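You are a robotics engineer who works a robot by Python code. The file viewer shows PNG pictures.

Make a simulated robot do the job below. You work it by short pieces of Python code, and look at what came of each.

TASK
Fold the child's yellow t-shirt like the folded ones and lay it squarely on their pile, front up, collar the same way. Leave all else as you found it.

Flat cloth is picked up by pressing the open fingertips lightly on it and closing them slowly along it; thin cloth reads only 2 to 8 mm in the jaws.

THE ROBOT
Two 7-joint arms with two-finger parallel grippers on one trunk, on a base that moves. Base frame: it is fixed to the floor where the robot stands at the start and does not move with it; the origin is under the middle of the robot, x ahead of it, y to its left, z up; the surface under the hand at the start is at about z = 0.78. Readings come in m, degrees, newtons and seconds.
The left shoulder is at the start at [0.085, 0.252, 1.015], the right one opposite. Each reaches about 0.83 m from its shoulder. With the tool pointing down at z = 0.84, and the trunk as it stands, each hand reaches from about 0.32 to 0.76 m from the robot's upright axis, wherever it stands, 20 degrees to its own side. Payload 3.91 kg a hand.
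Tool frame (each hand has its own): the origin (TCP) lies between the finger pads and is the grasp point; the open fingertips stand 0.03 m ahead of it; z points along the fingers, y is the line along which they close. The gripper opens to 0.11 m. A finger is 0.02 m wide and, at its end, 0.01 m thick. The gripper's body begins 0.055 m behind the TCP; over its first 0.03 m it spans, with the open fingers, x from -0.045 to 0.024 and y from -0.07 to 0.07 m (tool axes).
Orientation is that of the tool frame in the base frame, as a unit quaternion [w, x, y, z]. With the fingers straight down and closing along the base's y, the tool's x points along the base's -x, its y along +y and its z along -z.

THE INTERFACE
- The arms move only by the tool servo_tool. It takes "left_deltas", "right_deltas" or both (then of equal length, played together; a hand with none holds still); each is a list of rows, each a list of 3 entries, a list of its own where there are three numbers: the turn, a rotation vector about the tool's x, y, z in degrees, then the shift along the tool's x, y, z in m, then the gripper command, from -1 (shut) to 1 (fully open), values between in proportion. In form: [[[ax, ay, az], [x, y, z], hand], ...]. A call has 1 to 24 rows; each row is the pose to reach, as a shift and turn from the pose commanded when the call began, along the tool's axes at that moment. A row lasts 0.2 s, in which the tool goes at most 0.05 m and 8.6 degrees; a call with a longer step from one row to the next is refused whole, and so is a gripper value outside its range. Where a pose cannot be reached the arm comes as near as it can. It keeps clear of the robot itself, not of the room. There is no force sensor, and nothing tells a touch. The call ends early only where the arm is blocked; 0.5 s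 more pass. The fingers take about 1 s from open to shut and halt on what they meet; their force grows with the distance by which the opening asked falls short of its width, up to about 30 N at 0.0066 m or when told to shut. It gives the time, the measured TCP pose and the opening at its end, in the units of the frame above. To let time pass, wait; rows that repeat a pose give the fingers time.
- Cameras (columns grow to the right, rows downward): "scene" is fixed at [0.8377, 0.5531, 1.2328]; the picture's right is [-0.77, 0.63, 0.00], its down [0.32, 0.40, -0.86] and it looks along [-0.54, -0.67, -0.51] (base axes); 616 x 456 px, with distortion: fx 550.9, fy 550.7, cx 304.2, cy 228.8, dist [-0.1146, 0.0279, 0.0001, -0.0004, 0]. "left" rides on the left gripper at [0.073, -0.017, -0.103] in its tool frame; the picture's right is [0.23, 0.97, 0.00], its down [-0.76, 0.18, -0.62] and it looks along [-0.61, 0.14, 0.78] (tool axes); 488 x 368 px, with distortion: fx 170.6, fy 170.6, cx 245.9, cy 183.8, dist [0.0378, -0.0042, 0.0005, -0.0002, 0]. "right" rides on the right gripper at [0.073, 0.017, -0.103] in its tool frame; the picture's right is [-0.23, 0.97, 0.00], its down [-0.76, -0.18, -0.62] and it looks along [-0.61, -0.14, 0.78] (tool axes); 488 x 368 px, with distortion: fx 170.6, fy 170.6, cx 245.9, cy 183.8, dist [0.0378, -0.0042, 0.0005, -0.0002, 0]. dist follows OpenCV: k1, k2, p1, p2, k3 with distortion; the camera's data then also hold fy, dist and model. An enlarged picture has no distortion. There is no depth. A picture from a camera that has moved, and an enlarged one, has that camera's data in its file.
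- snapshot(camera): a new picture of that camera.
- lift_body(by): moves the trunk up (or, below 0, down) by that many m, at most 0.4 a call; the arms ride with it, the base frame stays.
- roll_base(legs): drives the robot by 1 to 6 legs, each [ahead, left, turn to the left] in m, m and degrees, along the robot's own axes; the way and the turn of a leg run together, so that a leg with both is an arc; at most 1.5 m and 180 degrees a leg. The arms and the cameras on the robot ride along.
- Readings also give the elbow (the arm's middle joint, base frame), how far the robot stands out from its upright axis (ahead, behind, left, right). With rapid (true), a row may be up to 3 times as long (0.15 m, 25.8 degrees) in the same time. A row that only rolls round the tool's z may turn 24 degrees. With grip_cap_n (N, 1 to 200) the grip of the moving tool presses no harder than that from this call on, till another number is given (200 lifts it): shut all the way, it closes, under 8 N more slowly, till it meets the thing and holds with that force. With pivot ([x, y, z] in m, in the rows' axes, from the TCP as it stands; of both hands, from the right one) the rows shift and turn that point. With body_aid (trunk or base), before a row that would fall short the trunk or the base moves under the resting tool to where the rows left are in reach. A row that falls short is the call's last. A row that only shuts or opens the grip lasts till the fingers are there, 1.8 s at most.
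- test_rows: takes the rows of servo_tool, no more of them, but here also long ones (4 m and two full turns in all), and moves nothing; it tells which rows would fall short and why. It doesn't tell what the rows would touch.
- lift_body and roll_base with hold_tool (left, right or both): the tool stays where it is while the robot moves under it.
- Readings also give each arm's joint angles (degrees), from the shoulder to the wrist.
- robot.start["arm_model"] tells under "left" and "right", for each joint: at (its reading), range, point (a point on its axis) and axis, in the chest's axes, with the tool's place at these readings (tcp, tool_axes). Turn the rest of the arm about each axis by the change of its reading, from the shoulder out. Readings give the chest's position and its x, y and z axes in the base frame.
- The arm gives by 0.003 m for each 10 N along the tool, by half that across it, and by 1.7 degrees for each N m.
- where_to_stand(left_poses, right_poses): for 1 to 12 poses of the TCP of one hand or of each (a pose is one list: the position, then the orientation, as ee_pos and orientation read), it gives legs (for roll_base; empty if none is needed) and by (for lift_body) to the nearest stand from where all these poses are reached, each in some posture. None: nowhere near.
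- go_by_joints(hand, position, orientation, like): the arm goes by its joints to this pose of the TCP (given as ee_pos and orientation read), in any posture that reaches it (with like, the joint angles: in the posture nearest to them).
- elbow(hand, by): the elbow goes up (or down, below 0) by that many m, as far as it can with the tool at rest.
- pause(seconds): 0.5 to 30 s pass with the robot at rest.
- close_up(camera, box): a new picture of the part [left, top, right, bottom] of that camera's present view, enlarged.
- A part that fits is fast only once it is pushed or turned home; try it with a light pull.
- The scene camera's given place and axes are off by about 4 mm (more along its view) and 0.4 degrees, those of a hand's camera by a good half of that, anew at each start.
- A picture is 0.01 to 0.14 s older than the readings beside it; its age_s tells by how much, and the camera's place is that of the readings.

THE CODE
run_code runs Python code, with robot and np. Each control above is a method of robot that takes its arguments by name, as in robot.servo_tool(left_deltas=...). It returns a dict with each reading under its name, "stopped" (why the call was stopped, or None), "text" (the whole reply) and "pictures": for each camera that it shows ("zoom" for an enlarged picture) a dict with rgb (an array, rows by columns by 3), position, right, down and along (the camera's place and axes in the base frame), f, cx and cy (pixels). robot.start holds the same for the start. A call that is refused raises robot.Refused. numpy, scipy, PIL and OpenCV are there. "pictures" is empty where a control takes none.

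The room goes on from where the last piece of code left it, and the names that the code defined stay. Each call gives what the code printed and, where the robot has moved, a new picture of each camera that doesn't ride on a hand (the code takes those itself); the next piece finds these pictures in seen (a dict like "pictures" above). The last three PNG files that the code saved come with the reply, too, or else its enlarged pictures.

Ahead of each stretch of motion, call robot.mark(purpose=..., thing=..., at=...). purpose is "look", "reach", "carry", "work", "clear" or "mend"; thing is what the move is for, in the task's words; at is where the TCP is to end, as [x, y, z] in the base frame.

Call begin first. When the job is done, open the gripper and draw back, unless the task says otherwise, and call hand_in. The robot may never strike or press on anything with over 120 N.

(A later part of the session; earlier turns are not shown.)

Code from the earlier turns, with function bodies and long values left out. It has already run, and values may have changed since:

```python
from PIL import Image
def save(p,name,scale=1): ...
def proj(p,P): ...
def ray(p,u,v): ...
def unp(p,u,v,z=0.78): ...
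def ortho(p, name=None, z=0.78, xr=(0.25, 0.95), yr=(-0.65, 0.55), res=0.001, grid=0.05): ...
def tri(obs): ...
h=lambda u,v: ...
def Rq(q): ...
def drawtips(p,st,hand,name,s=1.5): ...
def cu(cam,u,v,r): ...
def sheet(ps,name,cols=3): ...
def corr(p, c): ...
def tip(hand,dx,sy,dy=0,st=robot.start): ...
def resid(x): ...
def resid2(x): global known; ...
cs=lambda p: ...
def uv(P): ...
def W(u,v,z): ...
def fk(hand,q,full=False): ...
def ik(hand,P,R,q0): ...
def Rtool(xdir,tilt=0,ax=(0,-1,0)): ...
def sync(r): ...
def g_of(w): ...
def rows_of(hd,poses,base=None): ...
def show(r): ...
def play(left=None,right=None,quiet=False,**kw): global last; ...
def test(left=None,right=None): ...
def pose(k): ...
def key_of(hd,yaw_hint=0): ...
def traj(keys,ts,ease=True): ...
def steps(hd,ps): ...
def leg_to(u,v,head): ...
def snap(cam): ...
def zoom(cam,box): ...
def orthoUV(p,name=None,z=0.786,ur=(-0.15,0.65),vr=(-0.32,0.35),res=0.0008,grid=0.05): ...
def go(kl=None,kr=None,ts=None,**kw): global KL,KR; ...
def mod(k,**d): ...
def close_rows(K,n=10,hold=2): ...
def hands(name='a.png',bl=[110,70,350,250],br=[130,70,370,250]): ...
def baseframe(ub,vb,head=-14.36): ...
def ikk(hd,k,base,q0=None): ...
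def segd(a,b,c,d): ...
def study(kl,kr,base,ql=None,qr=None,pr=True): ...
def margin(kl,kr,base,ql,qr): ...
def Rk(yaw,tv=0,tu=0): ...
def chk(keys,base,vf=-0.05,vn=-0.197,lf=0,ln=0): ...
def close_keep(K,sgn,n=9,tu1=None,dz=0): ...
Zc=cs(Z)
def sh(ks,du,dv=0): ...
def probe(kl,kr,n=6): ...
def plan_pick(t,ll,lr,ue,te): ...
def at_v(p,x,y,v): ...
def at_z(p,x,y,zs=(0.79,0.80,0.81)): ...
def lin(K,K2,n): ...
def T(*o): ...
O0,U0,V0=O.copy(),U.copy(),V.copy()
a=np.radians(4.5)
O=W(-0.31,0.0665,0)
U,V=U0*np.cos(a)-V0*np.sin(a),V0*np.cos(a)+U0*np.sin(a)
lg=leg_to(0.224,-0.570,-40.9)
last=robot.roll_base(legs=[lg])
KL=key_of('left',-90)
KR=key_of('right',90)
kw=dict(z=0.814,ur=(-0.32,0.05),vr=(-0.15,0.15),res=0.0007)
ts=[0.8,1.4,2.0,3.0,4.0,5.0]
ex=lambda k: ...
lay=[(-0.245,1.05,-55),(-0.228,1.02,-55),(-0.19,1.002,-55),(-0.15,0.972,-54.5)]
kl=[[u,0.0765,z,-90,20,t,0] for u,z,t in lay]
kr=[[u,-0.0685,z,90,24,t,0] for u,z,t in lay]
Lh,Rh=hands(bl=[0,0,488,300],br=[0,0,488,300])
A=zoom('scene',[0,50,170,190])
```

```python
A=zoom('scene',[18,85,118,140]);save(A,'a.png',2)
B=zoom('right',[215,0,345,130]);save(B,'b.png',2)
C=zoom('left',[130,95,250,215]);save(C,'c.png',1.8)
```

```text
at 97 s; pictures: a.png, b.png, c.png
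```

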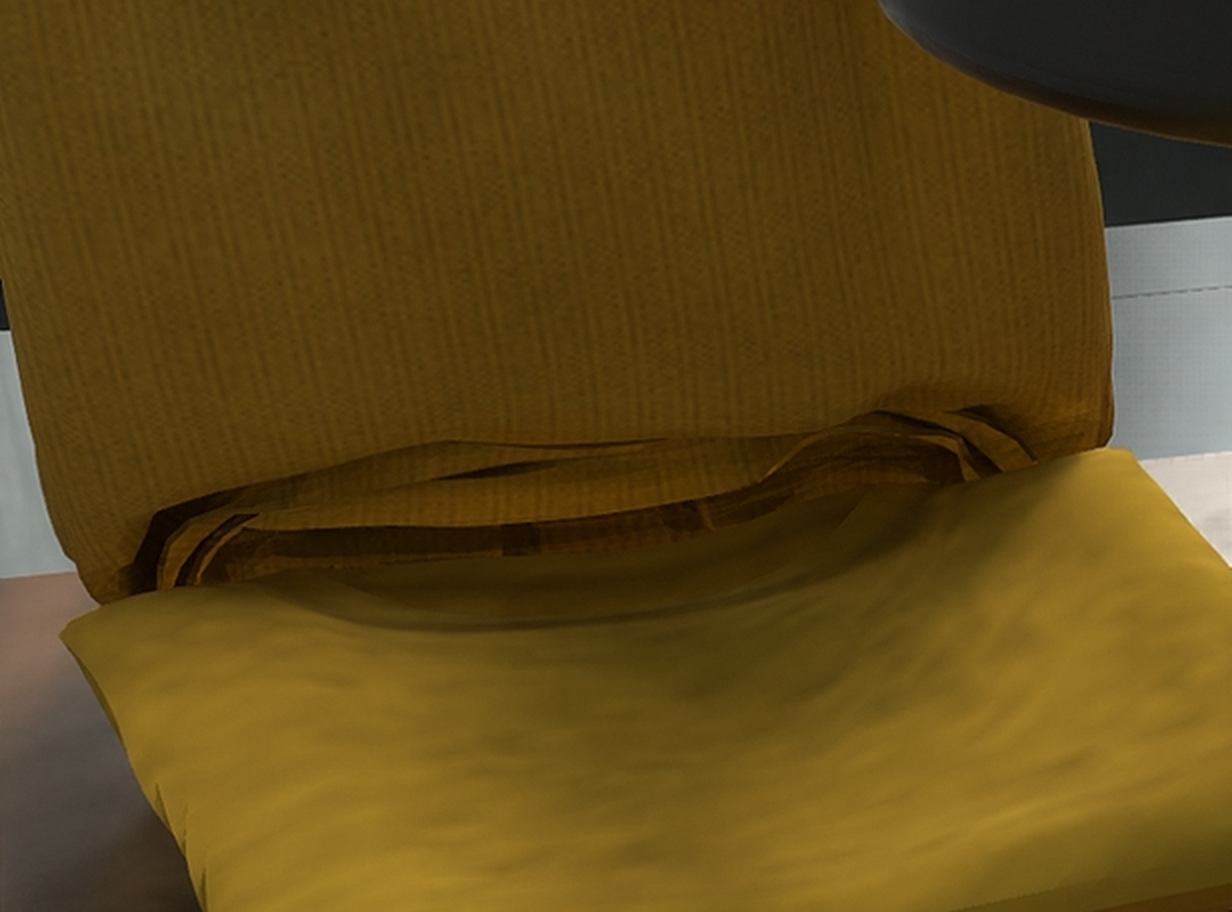

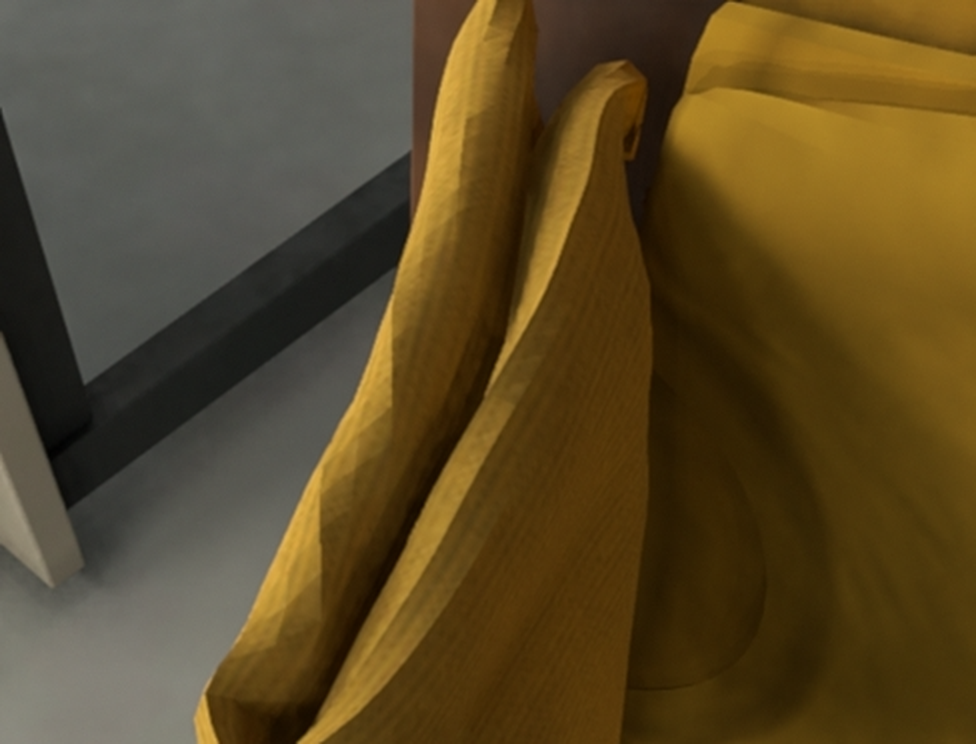

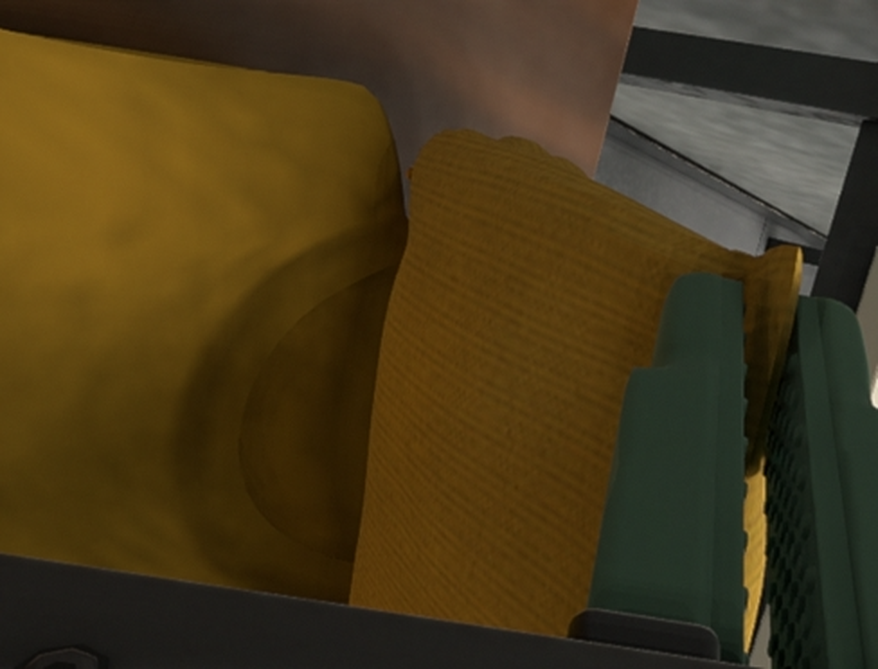

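```python
go([mod(KL,u=-0.103,z=0.975)],[mod(KR,u=-0.103,z=0.975)],[1.2])
A=zoom('scene',[12,70,142,170]);save(A,'a.png',1.8)
Lh,Rh=hands('b.png',bl=[60,40,330,240],br=[170,0,440,200])
```

```text
t 98.6 stopped None base [0.0198, -0.1605, -41.1] chest [0.0673, -0.2035, 1.0342]
  left tip [-0.103   0.0769  0.9741] err mm [ 0.5 -0.1 -1. ] ang 0.3 open 0.0062 q [135.8, 32.8, -94.0, 90.0, 70.1, -40.9, -68.3]
  right tip [-0.1016 -0.0681  0.9751] err mm [0.6 1.3 0.1] ang 0.3 open 0.0056 q [147.7, 0.1, -102.5, 93.0, 61.8, -105.5, 42.6]
at 99 s; pictures: scene, a.png, b.png
```

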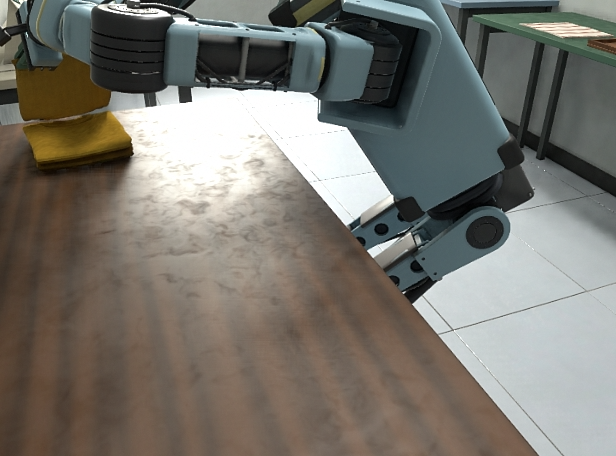

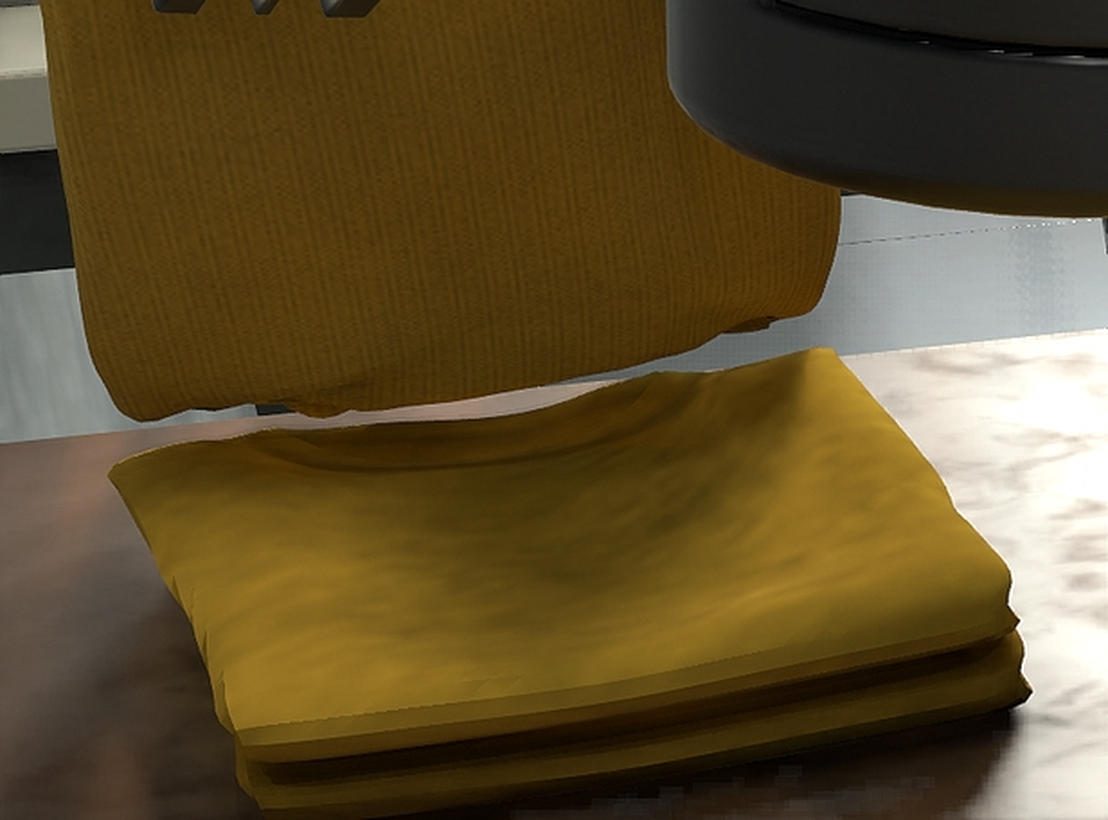

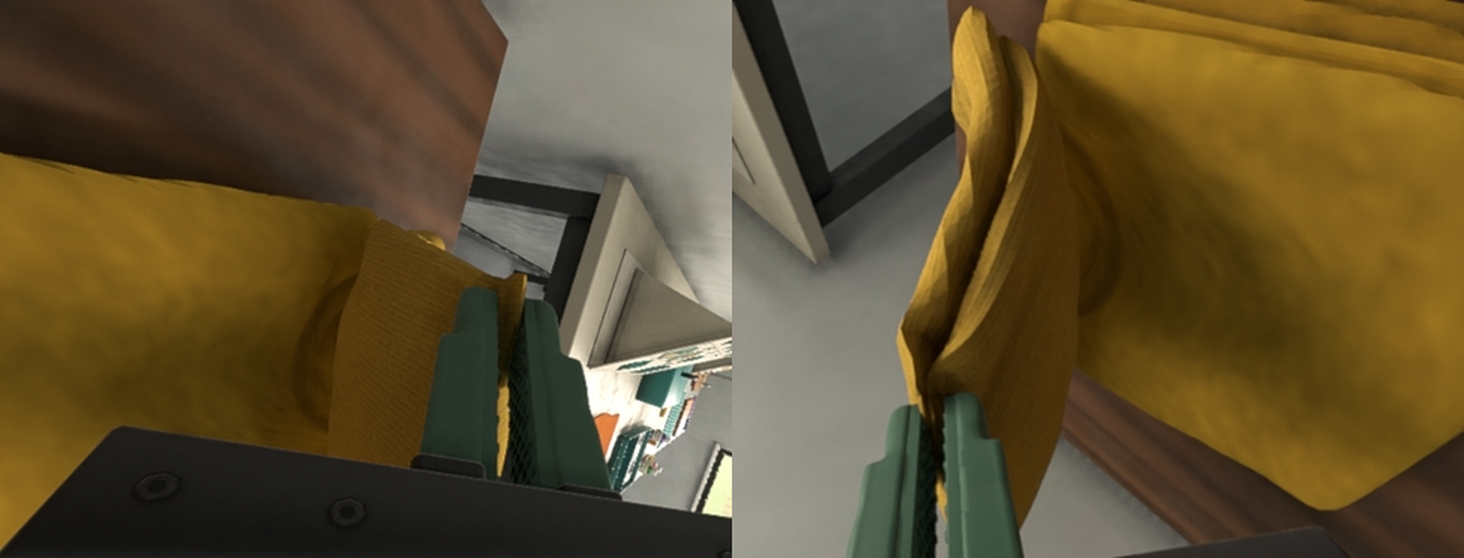

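```python
B=zoom('right',[225,0,335,90]);save(B,'b.png',2)
print('near bend',T((A,818,308,1.8),(Rh,1030-732,60,1.5)))
print('far bend',T((A,125,415,1.8),(Lh,372,225,1.5)))
for u in(-0.17,-0.19,-0.21,-0.23):
    o=np.array(A['position']);out=[]
    for x,y in((150,420),(325,417),(540,385),(740,332)):
        d=ray(A,x/1.8,y/1.8);t=(u-(o-O)@U)/(d@U);out.append(uv(o+d*t)[1:])
    print(u,out)
for v in(-0.085,-0.095): print('right cam: hem corner',at_v(Rh,(1005-732)/1.5,36/1.5,v),'shoulder',at_v(Rh,(972-732)/1.5,8/1.5,v),'pile sh',at_v(Rh,(1040-732)/1.5,25/1.5,v))
print('pile check',proj(cs(A) if False else A,unp(Zc,660/1.5,165/1.5,0.817))*1.8,proj(A,unp(Zc,88/1.5,264/1.5,0.817))*1.8)
```

```text
near bend (array([-0.1991, -0.0888,  0.834 ]), np.float64(0.001))
far bend (array([-0.1729,  0.0934,  0.8405]), np.float64(0.0002))
-0.17 [array([0.0883, 0.8391]), array([0.0466, 0.8328]), array([-0.0084,  0.8327]), array([-0.0628,  0.839 ])]
-0.19 [array([0.0879, 0.8327]), array([0.0455, 0.8264]), array([-0.0104,  0.8262]), array([-0.0657,  0.8326])]
-0.21 [array([0.0874, 0.8263]), array([0.0444, 0.8199]), array([-0.0124,  0.8197]), array([-0.0686,  0.8262])]
-0.23 [array([0.087 , 0.8199]), array([0.0433, 0.8134]), array([-0.0144,  0.8132]), array([-0.0715,  0.8198])]
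right cam: hem corner (array([-0.2322, -0.085 ,  0.8174]), 137.4) shoulder (array([-0.2714, -0.085 ,  0.8021]), 140.1) pile sh (array([-0.2226, -0.085 ,  0.8045]), 134.3)
right cam: hem corner (array([-0.2118, -0.095 ,  0.8362]), 137.4) shoulder (array([-0.2472, -0.095 ,  0.8224]), 140.1) pile sh (array([-0.2031, -0.095 ,  0.8245]), 134.3)
pile check [830.17327089 349.13071836] [111.50204896 473.52120321]
at 99 s; pictures: b.png
```

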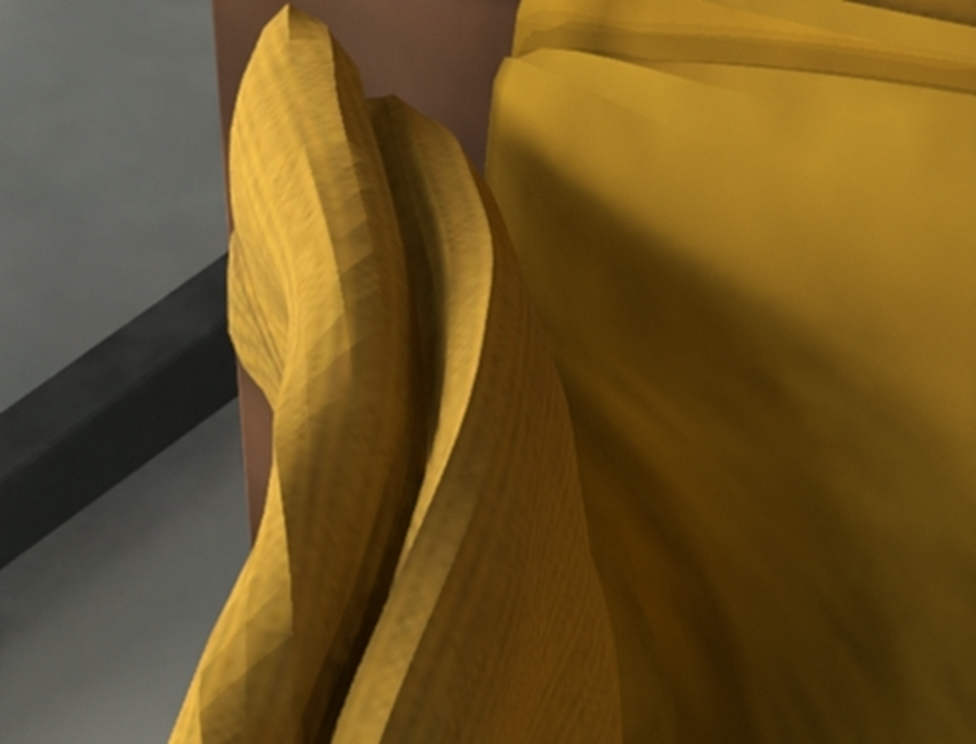

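```python
lay=[(-0.061,0.917,-53),(-0.03,0.87,-51),(-0.016,0.846,-50)]
kl=[[u,0.0765,z,-90,20,t,0] for u,z,t in lay];kr=[[u,-0.0685,z,90,24,t,0] for u,z,t in lay]
ts=[1.0,1.8,2.6]
test(traj([KL]+kl,[0]+ts),traj([KR]+kr,[0]+ts))
go(kl,kr,ts)
A=zoom('scene',[5,70,155,185]);save(A,'a.png',1.8)
Lh,Rh=hands('b.png',bl=[60,20,400,270],br=[60,0,400,250])
kw=dict(z=0.84,ur=(-0.32,0.08),vr=(-0.15,0.15),res=0.0007)
Image.fromarray(np.hstack([orthoUV(p,**kw) for p in (Lh,Rh)])).save('c.png')
```

```text
every row is in reach
t 101.7 stopped None base [0.0198, -0.1605, -41.1] chest [0.0686, -0.2036, 1.0331]
  left tip [-0.0174  0.076   0.8454] err mm [-0.7 -1.3 -0.7] ang 0.3 open 0.0062 q [125.6, 45.9, -99.2, 103.2, 55.4, -35.8, -63.0]
  right tip [-0.0158 -0.068   0.8467] err mm [ 0.4 -0.   0.8] ang 0.3 open 0.0056 q [132.0, -12.1, -104.9, 87.4, 55.1, -106.9, 54.4]
at 102 s; pictures: scene, a.png, b.png, c.png
```

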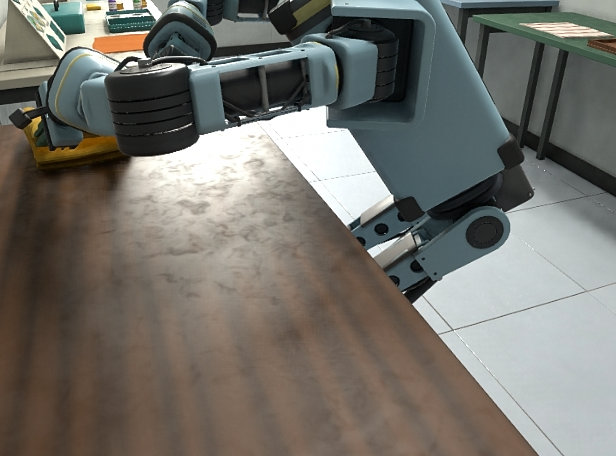

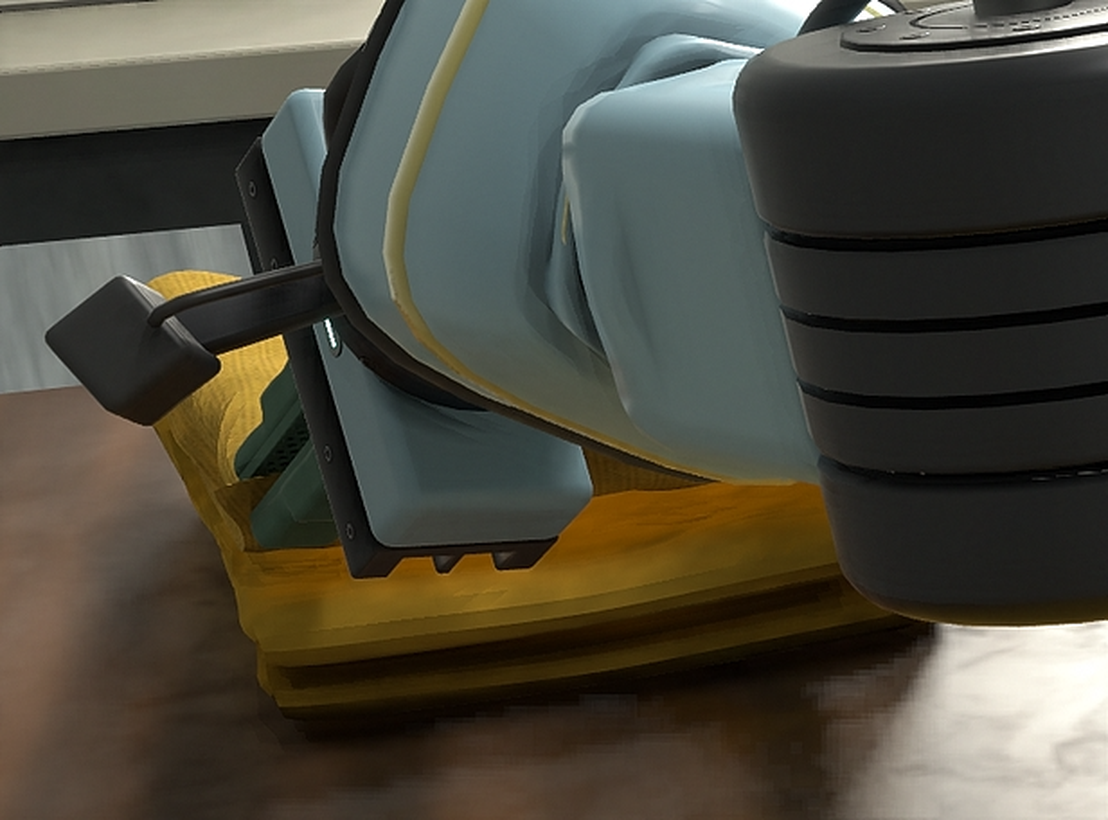

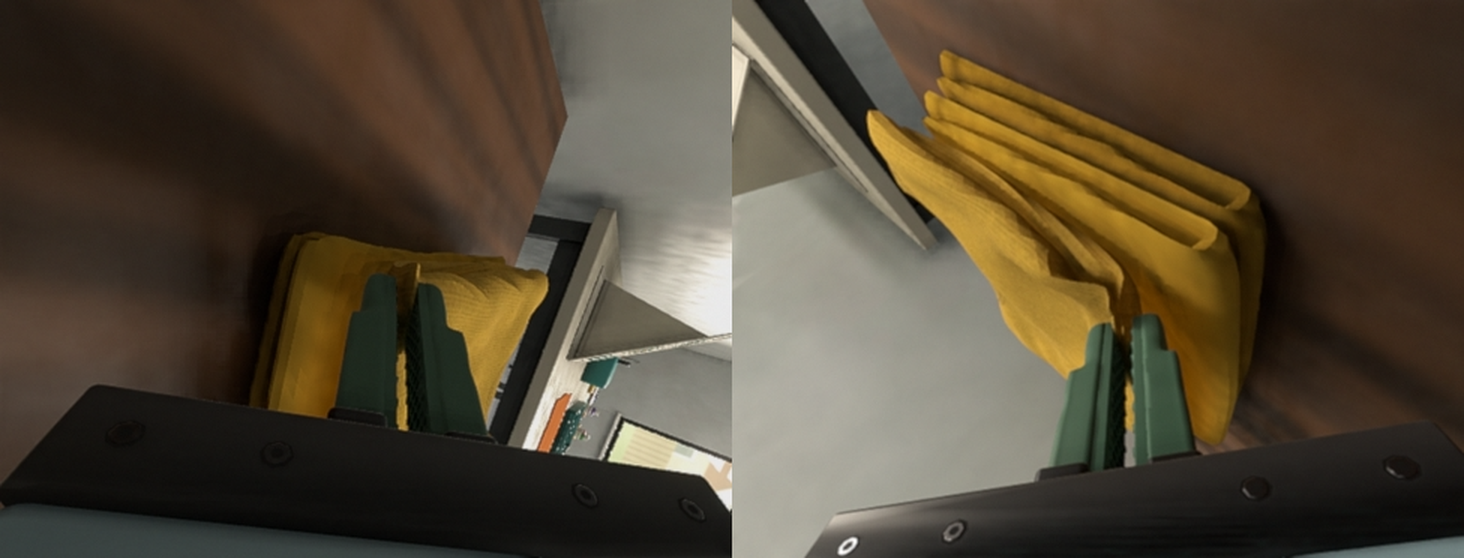

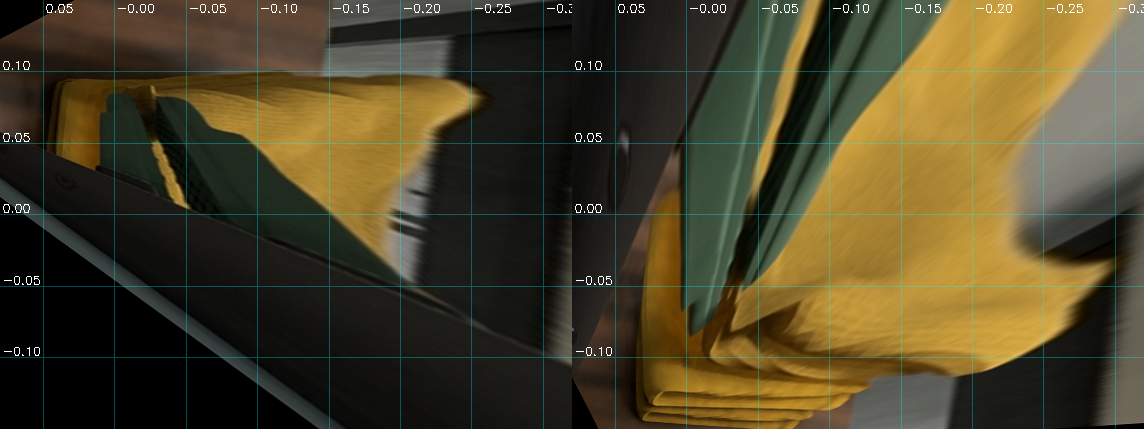

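```python
print('far shoulder',T((A,165,275,1.8),(Lh,546,275,1.5)))
for v in(-0.085,-0.092,-0.10): print(v,'my shoulder',at_v(Rh,(872-732)/1.5,112/1.5,v)[0],'pile sh',at_v(Rh,(927-732)/1.5,120/1.5,v)[0],'pile fold',at_v(Rh,(1215-732)/1.5,235/1.5,v)[0],'bottom fold',at_v(Rh,(1250-732)/1.5,192/1.5,v)[0],'bottom hem',at_v(Rh,(943-732)/1.5,54/1.5,v)[0])
print('pile fold near top',T((Zc,810,380,1.5),(Rh,1215-732,235,1.5)),'bottom',T((Zc,820,440,1.5),(Rh,1248-732,190,1.5)))
print('pile fold far',T((Zc,186,470,1.5),(Rh,1215-732,442,1.5)))
B=zoom('right',[120,25,300,175]);save(B,'a.png',2.2)
C=zoom('left',[210,100,340,230]);save(C,'b.png',2)
```

```text
far shoulder (array([-0.3481,  0.0879,  0.8136]), np.float64(0.006))
-0.085 my shoulder [-0.2855 -0.085   0.8242] pile sh [-0.227  -0.085   0.8104] pile fold [-0.0099 -0.085   0.7995] bottom fold [-0.013  -0.085   0.7741] bottom hem [-0.2993 -0.085   0.7528]
-0.092 my shoulder [-0.2619 -0.092   0.8288] pile sh [-0.2073 -0.092   0.8159] pile fold [-0.0048 -0.092   0.8057] bottom fold [-0.0077 -0.092   0.782 ] bottom hem [-0.2749 -0.092   0.7622]
-0.1 my shoulder [-0.235 -0.1    0.834] pile sh [-0.1849 -0.1     0.8221] pile fold [ 0.0011 -0.1     0.8128] bottom fold [-0.0016 -0.1     0.7911] bottom hem [-0.2469 -0.1     0.7728]
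pile fold near top (array([-0.0041, -0.0929,  0.807 ]), np.float64(0.0003)) bottom (array([-0.0076, -0.0938,  0.7843]), np.float64(0.0006))
pile fold far (array([-2.000e-04,  9.190e-02,  8.159e-01]), np.float64(0.0003))
at 102 s; pictures: a.png, b.png
```

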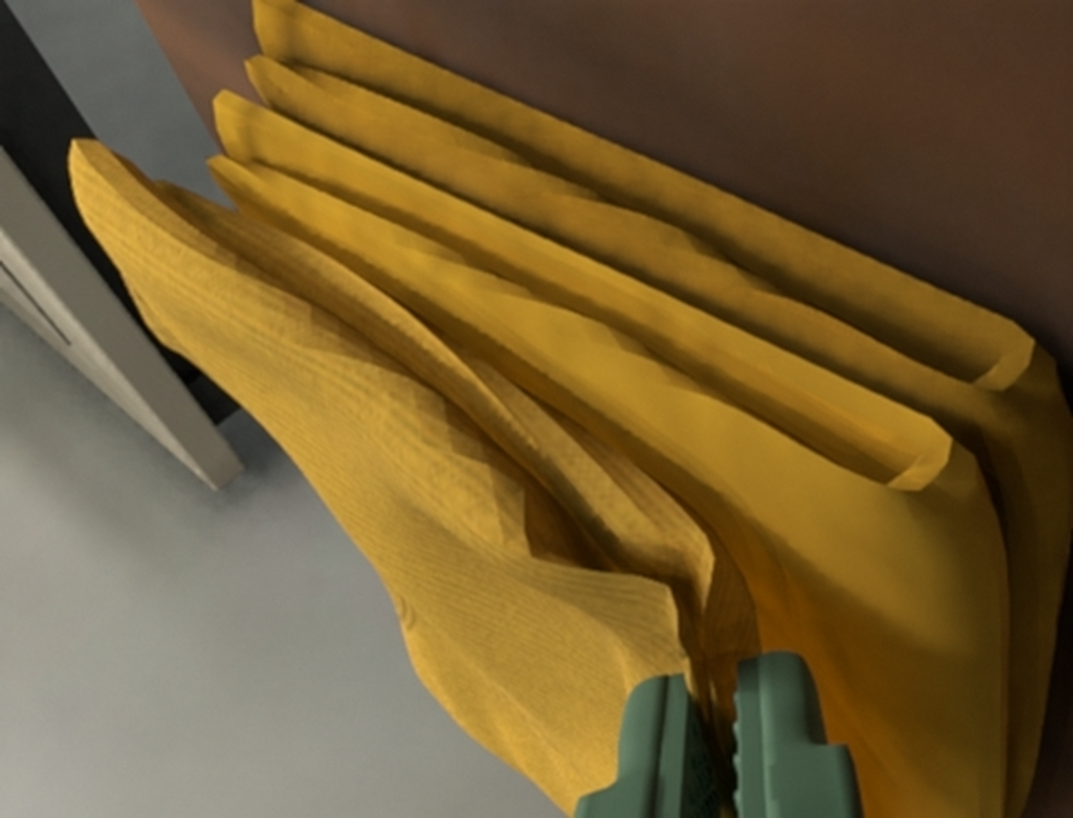

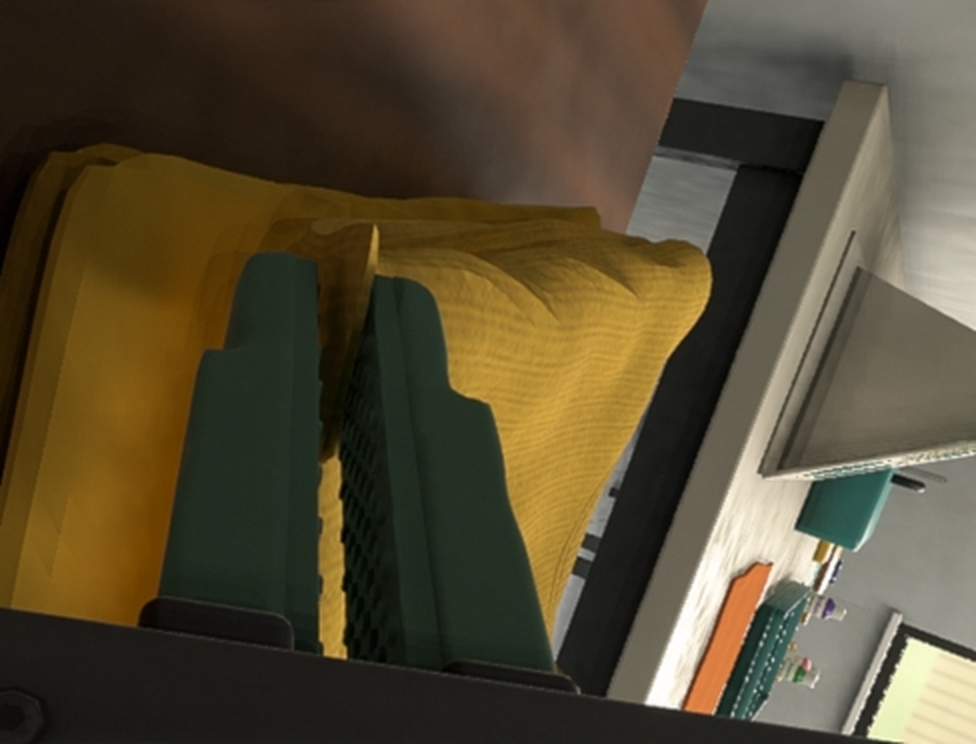

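```python
rel=[(-0.016,0.841,-50,0),(-0.014,0.843,-49,0.022),(0.012,0.848,-42,0.026),(0.034,0.858,-33,0.04),(0.035,0.915,-22,0.07)]
kl=[[u,0.0765,z,-90,20,t,w] for u,z,t,w in rel];kr=[[u,-0.0685,z,90,24,t,w] for u,z,t,w in rel]
kl[-1][4]=14;kr[-1][1]=-0.085;kr[-1][4]=18
ts=[0.4,1.2,2.0,2.6,3.6]
test(traj([KL]+kl,[0]+ts),traj([KR]+kr,[0]+ts))
```

```text
every row is in reach
at 102 s; pictures: scene
```

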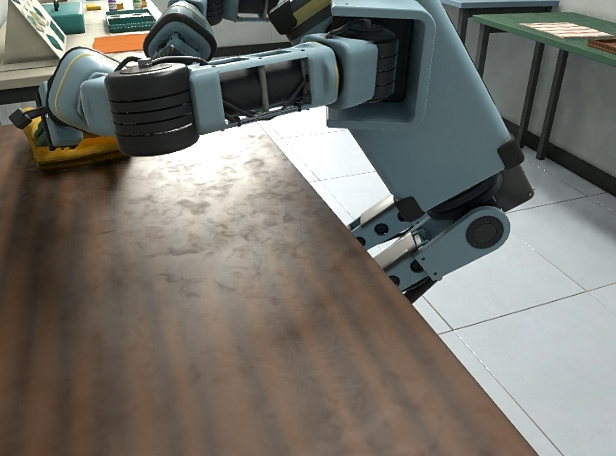

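```python
robot.mark(purpose='clear',thing="the folded yellow t-shirt",at=pose(kl[-1])[0].tolist())
go(kl,kr,ts)
A=zoom('scene',[5,70,155,185]);save(A,'a.png',1.8)
Lh,Rh=hands('b.png',bl=[100,20,488,290],br=[0,0,388,270])
kw=dict(z=0.84,ur=(-0.32,0.08),vr=(-0.15,0.15),res=0.0007)
Image.fromarray(np.hstack([orthoUV(p,**kw) for p in (Lh,Rh)])).save('c.png')
```

```text
t 106.3 stopped None base [0.0198, -0.1605, -41.1] chest [0.0687, -0.2036, 1.0326]
  left tip [0.0344 0.0765 0.9153] err mm [-0.1 -0.5  0.2] ang 0.4 open 0.0696 q [142.8, 39.9, -100.7, 93.2, 91.4, -67.2, -91.4]
  right tip [ 0.0356 -0.0833  0.915 ] err mm [1.8 0.3 0. ] ang 0.3 open 0.0733 q [138.4, -6.8, -89.1, 86.8, 77.6, -99.9, 56.8]
at 106 s; pictures: scene, a.png, b.png, c.png
```

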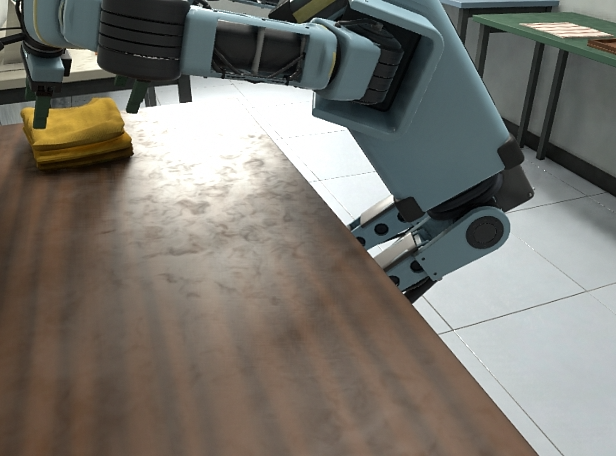

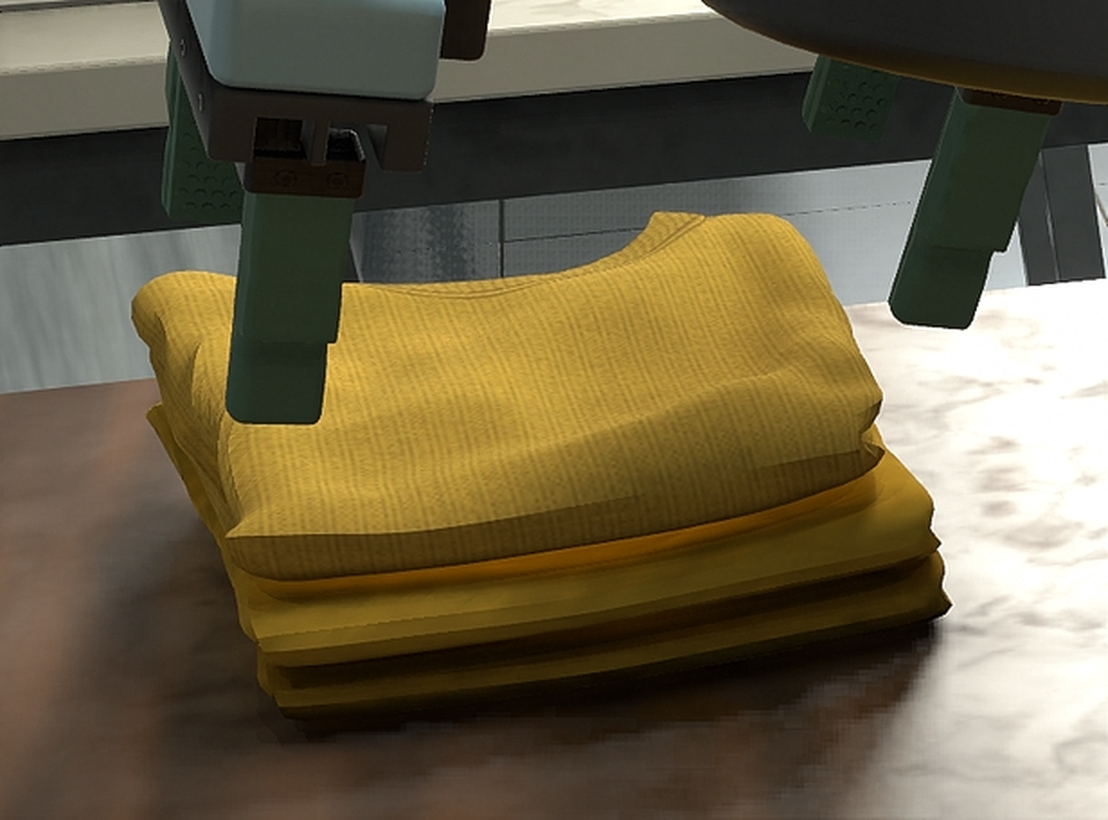

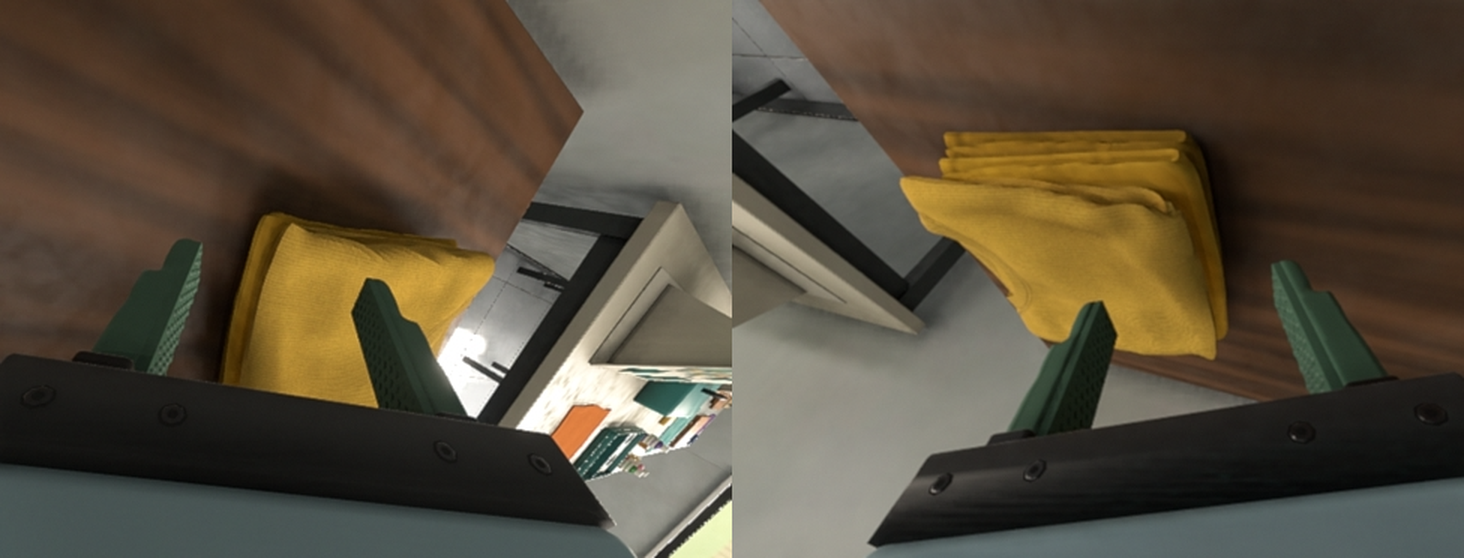

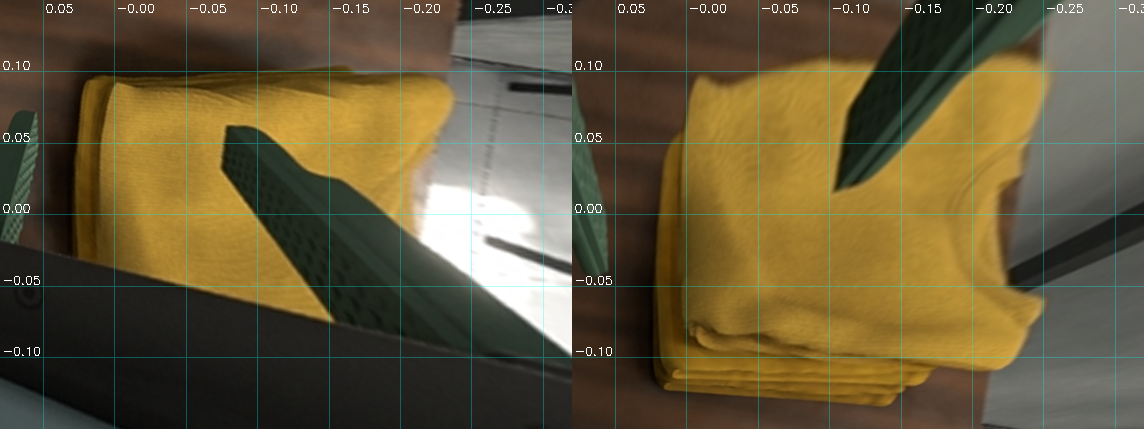

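```python
B=zoom('right',[80,55,280,200]);save(B,'a.png',2.4)
C=zoom('right',[120,110,200,190]);save(C,'b.png',2)
print('collar near',T((A,655,212,1.8),(Rh,920-732,226,1.5)))
print('shoulder near',T((A,775,215,1.8),(Rh,902-732,180,1.5)))
print('shoulder far',T((A,145,285,1.8),(Lh,492,258,1.5),(Rh,1030-732,335,1.5)))
print('fold far',T((A,226,538,1.8),(Lh,291,224,1.5),(Rh,1214-732,358,1.5)))
print('fold near',T((A,884,450,1.8),(Rh,1172-732,203,1.5)),T((A,880,403,1.8),(Rh,1168-732,214,1.5)))
print('neck front',T((A,470,296,1.8),(Rh,1024-732,290,1.5)))
print('pile corners now/then',(proj(A,unp(Zc,820/1.5,440/1.5,0.785))*1.8).round(),(proj(A,unp(Zc,186/1.5,470/1.5,0.816))*1.8).round())
```

```text
collar near (array([-0.2505, -0.0661,  0.8421]), np.float64(0.0))
shoulder near (array([-0.2291, -0.1024,  0.8386]), np.float64(0.0034))
shoulder far (array([-0.2398,  0.092 ,  0.8424]), np.float64(0.0097))
fold far (array([-0.0032,  0.0915,  0.8424]), np.float64(0.0027))
fold near (array([-0.0032, -0.0816,  0.8378]), np.float64(0.0005)) (array([-8.000e-04, -8.300e-02,  8.518e-01]), np.float64(0.0016))
neck front (array([-0.1831,  0.0033,  0.8455]), np.float64(0.0015))
pile corners now/then [951. 607.] [256. 640.]
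at 106 s; pictures: a.png, b.png
```

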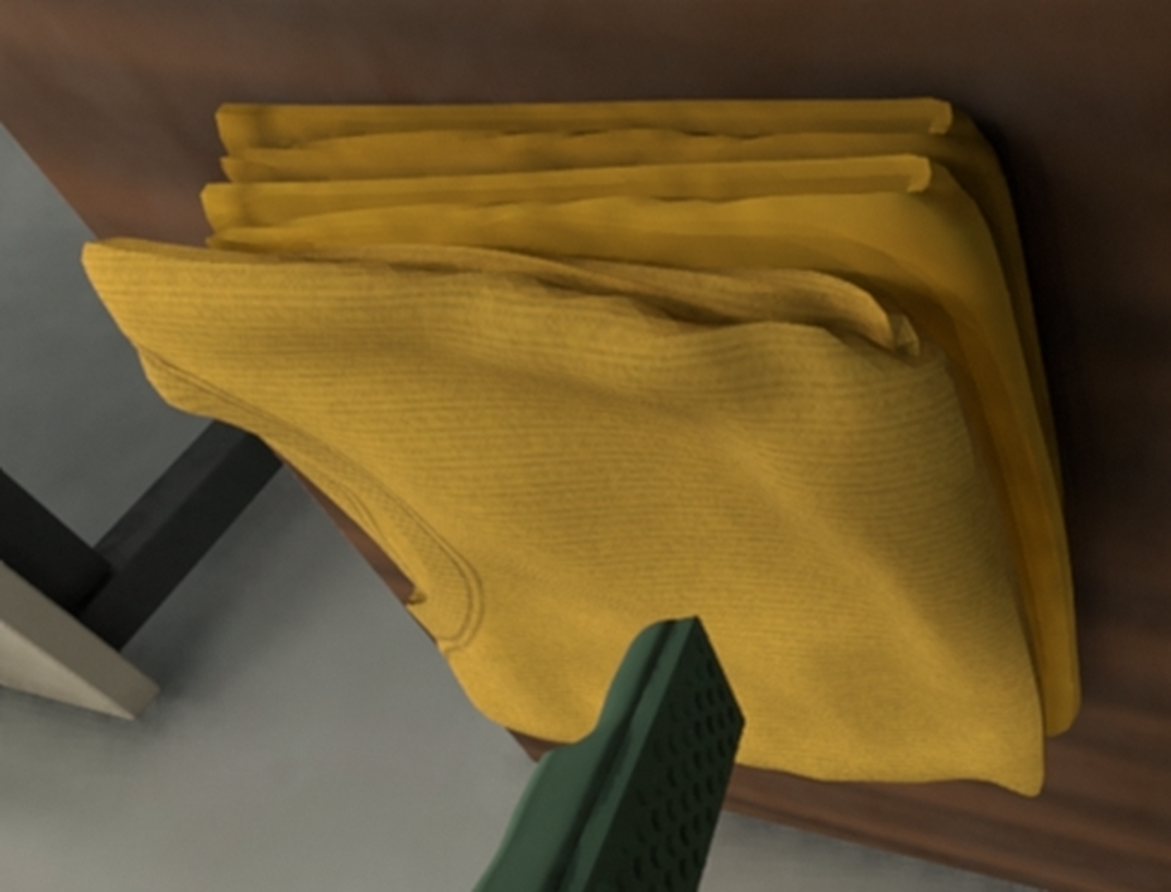

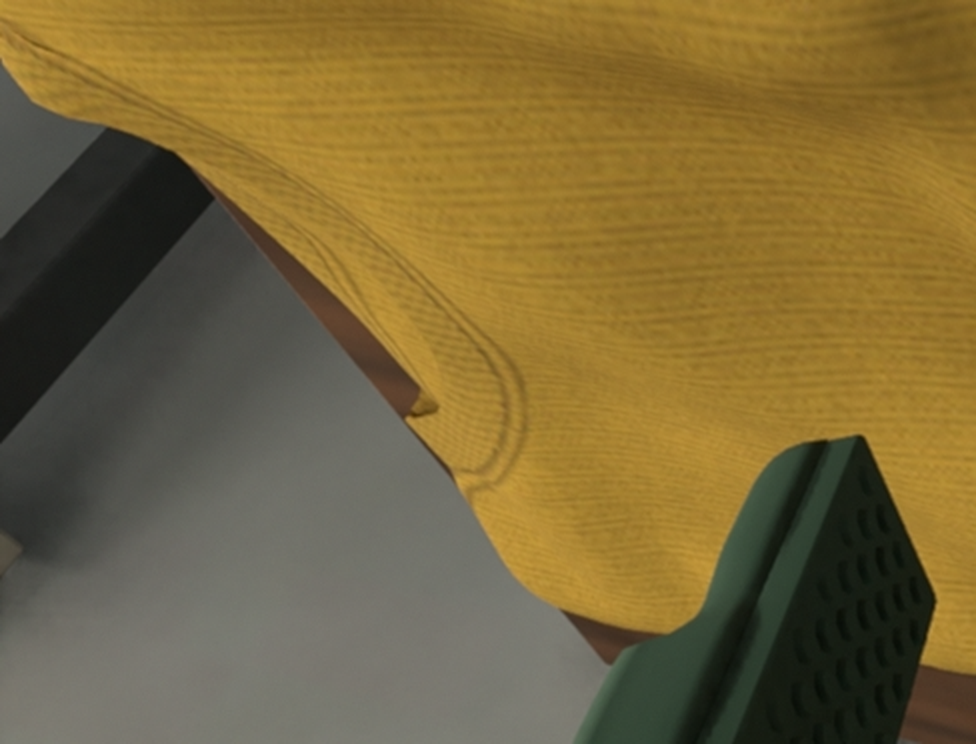

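```python
kl=[[0.06,0.06,0.95,-80,12,-16,0.10],[0.11,0.0,0.97,-62,10,-12,0.11]]
kr=[[-0.04,-0.125,0.955,92,16,-14,0.10],[-0.20,-0.20,0.975,98,14,-4,0.11]]
ts=[1.0,2.6]
test(traj([KL]+kl,[0]+ts),traj([KR]+kr,[0]+ts))
robot.mark(purpose='clear',thing="the folded yellow t-shirt",at=pose(kr[-1])[0].tolist())
go(kl,kr,ts)
A=zoom('scene',[5,70,155,185]);save(A,'a.png',1.8)
Rh=zoom('right',[150,90,400,260]);save(Rh,'b.png',2.4)
kw=dict(z=0.842,ur=(-0.32,0.08),vr=(-0.15,0.15),res=0.0006)
Image.fromarray(np.hstack([orthoUV(p,**kw) for p in (Rh,A)])).save('c.png')
```

```text
every row is in reach
t 109.6 stopped None base [0.0198, -0.1605, -41.1] chest [0.0679, -0.2042, 1.0335]
  left tip [1.092e-01 8.000e-04 9.698e-01] err mm [ 0.7 -0.9 -0.2] ang 0.1 open 0.1102 q [152.4, 45.8, -98.0, 105.8, 101.5, -84.6, -59.7]
  right tip [-0.1984 -0.1988  0.975 ] err mm [1.5 1.4 0.1] ang 0.2 open 0.1074 q [135.3, 39.5, -74.5, 105.9, 93.0, -100.1, 27.3]
at 110 s; pictures: scene, a.png, b.png, c.png
```

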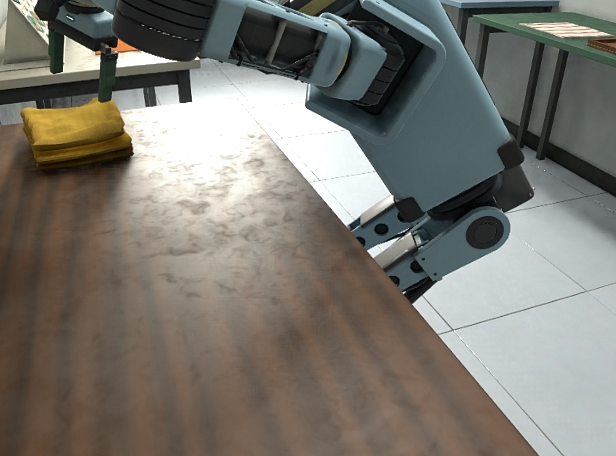

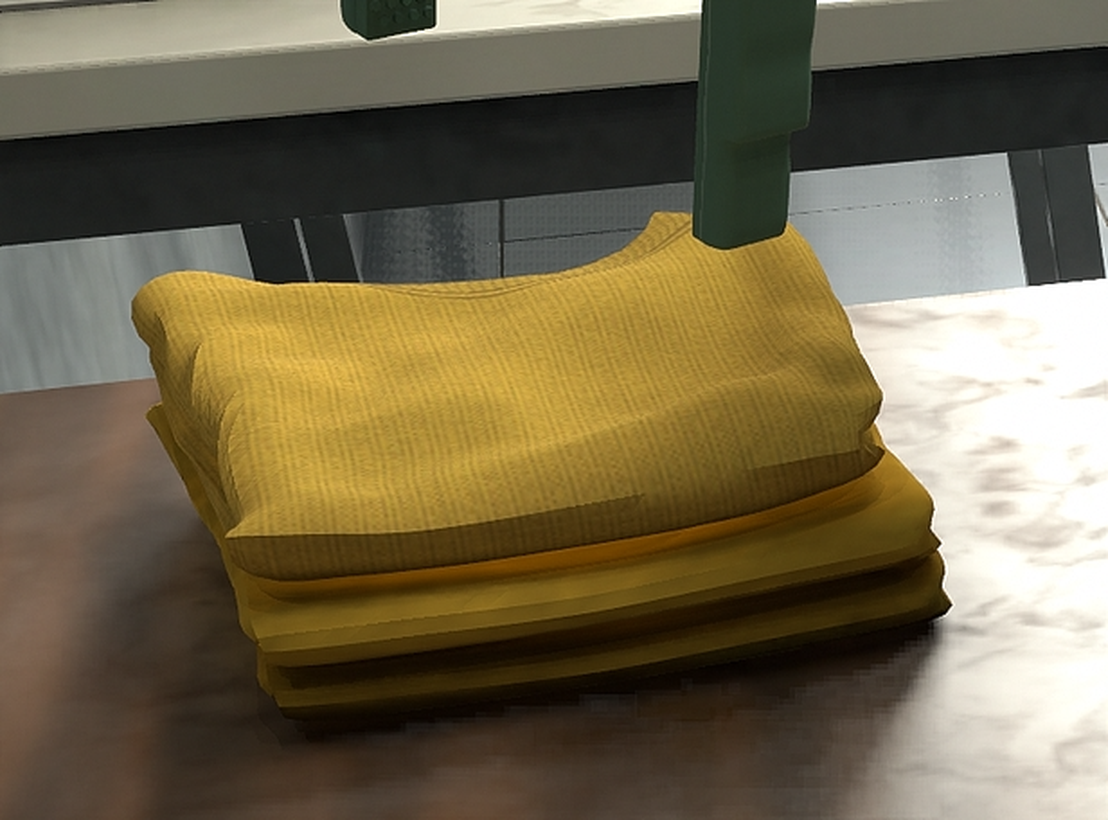

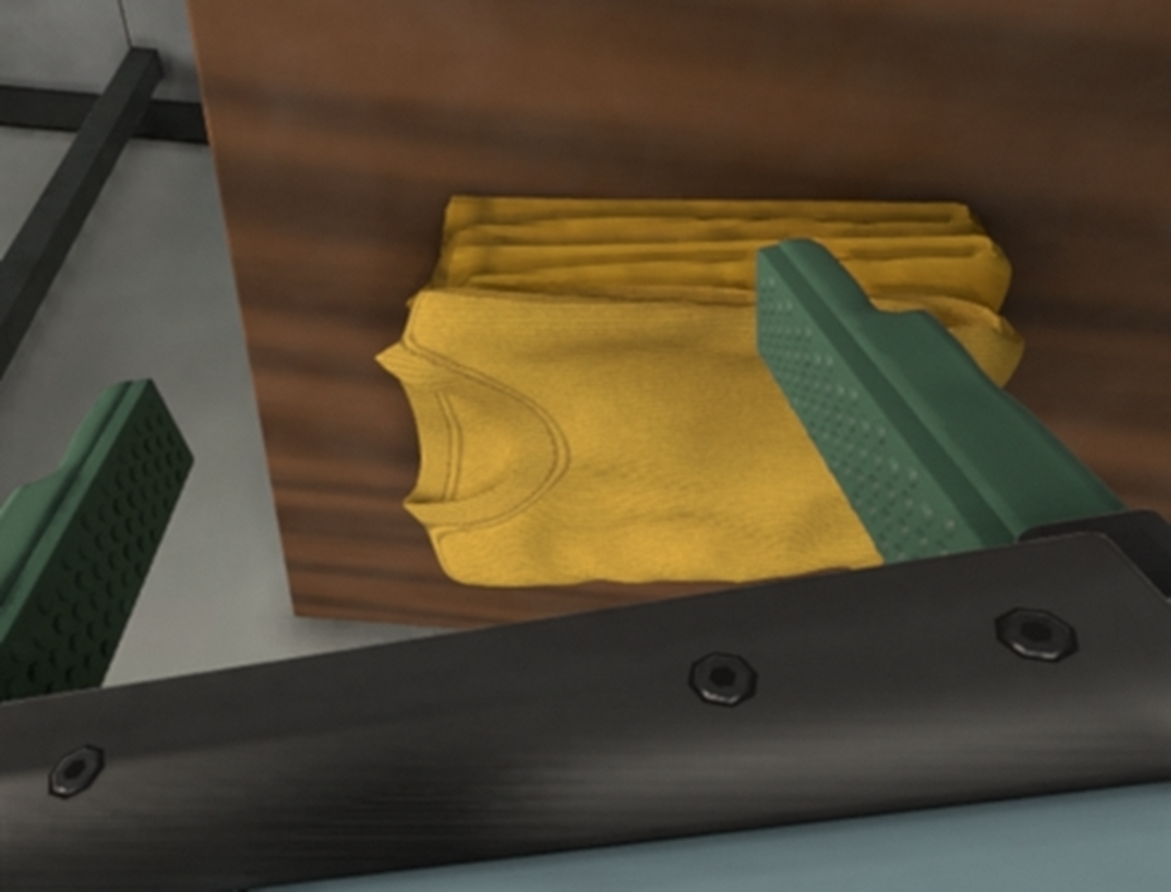

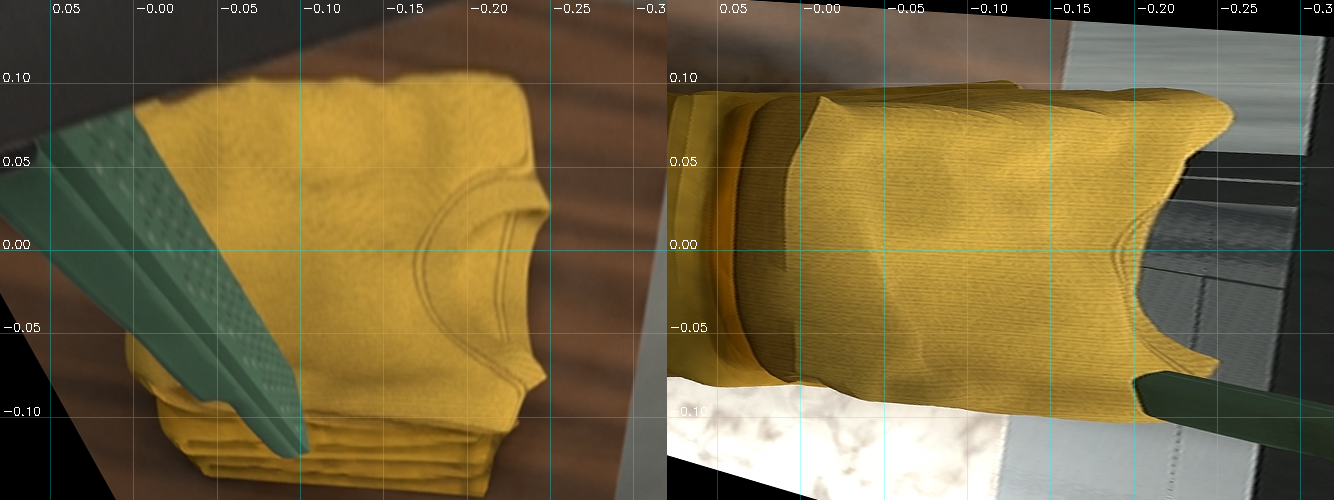

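Request:
hand_in()

```text
Handed in.
```

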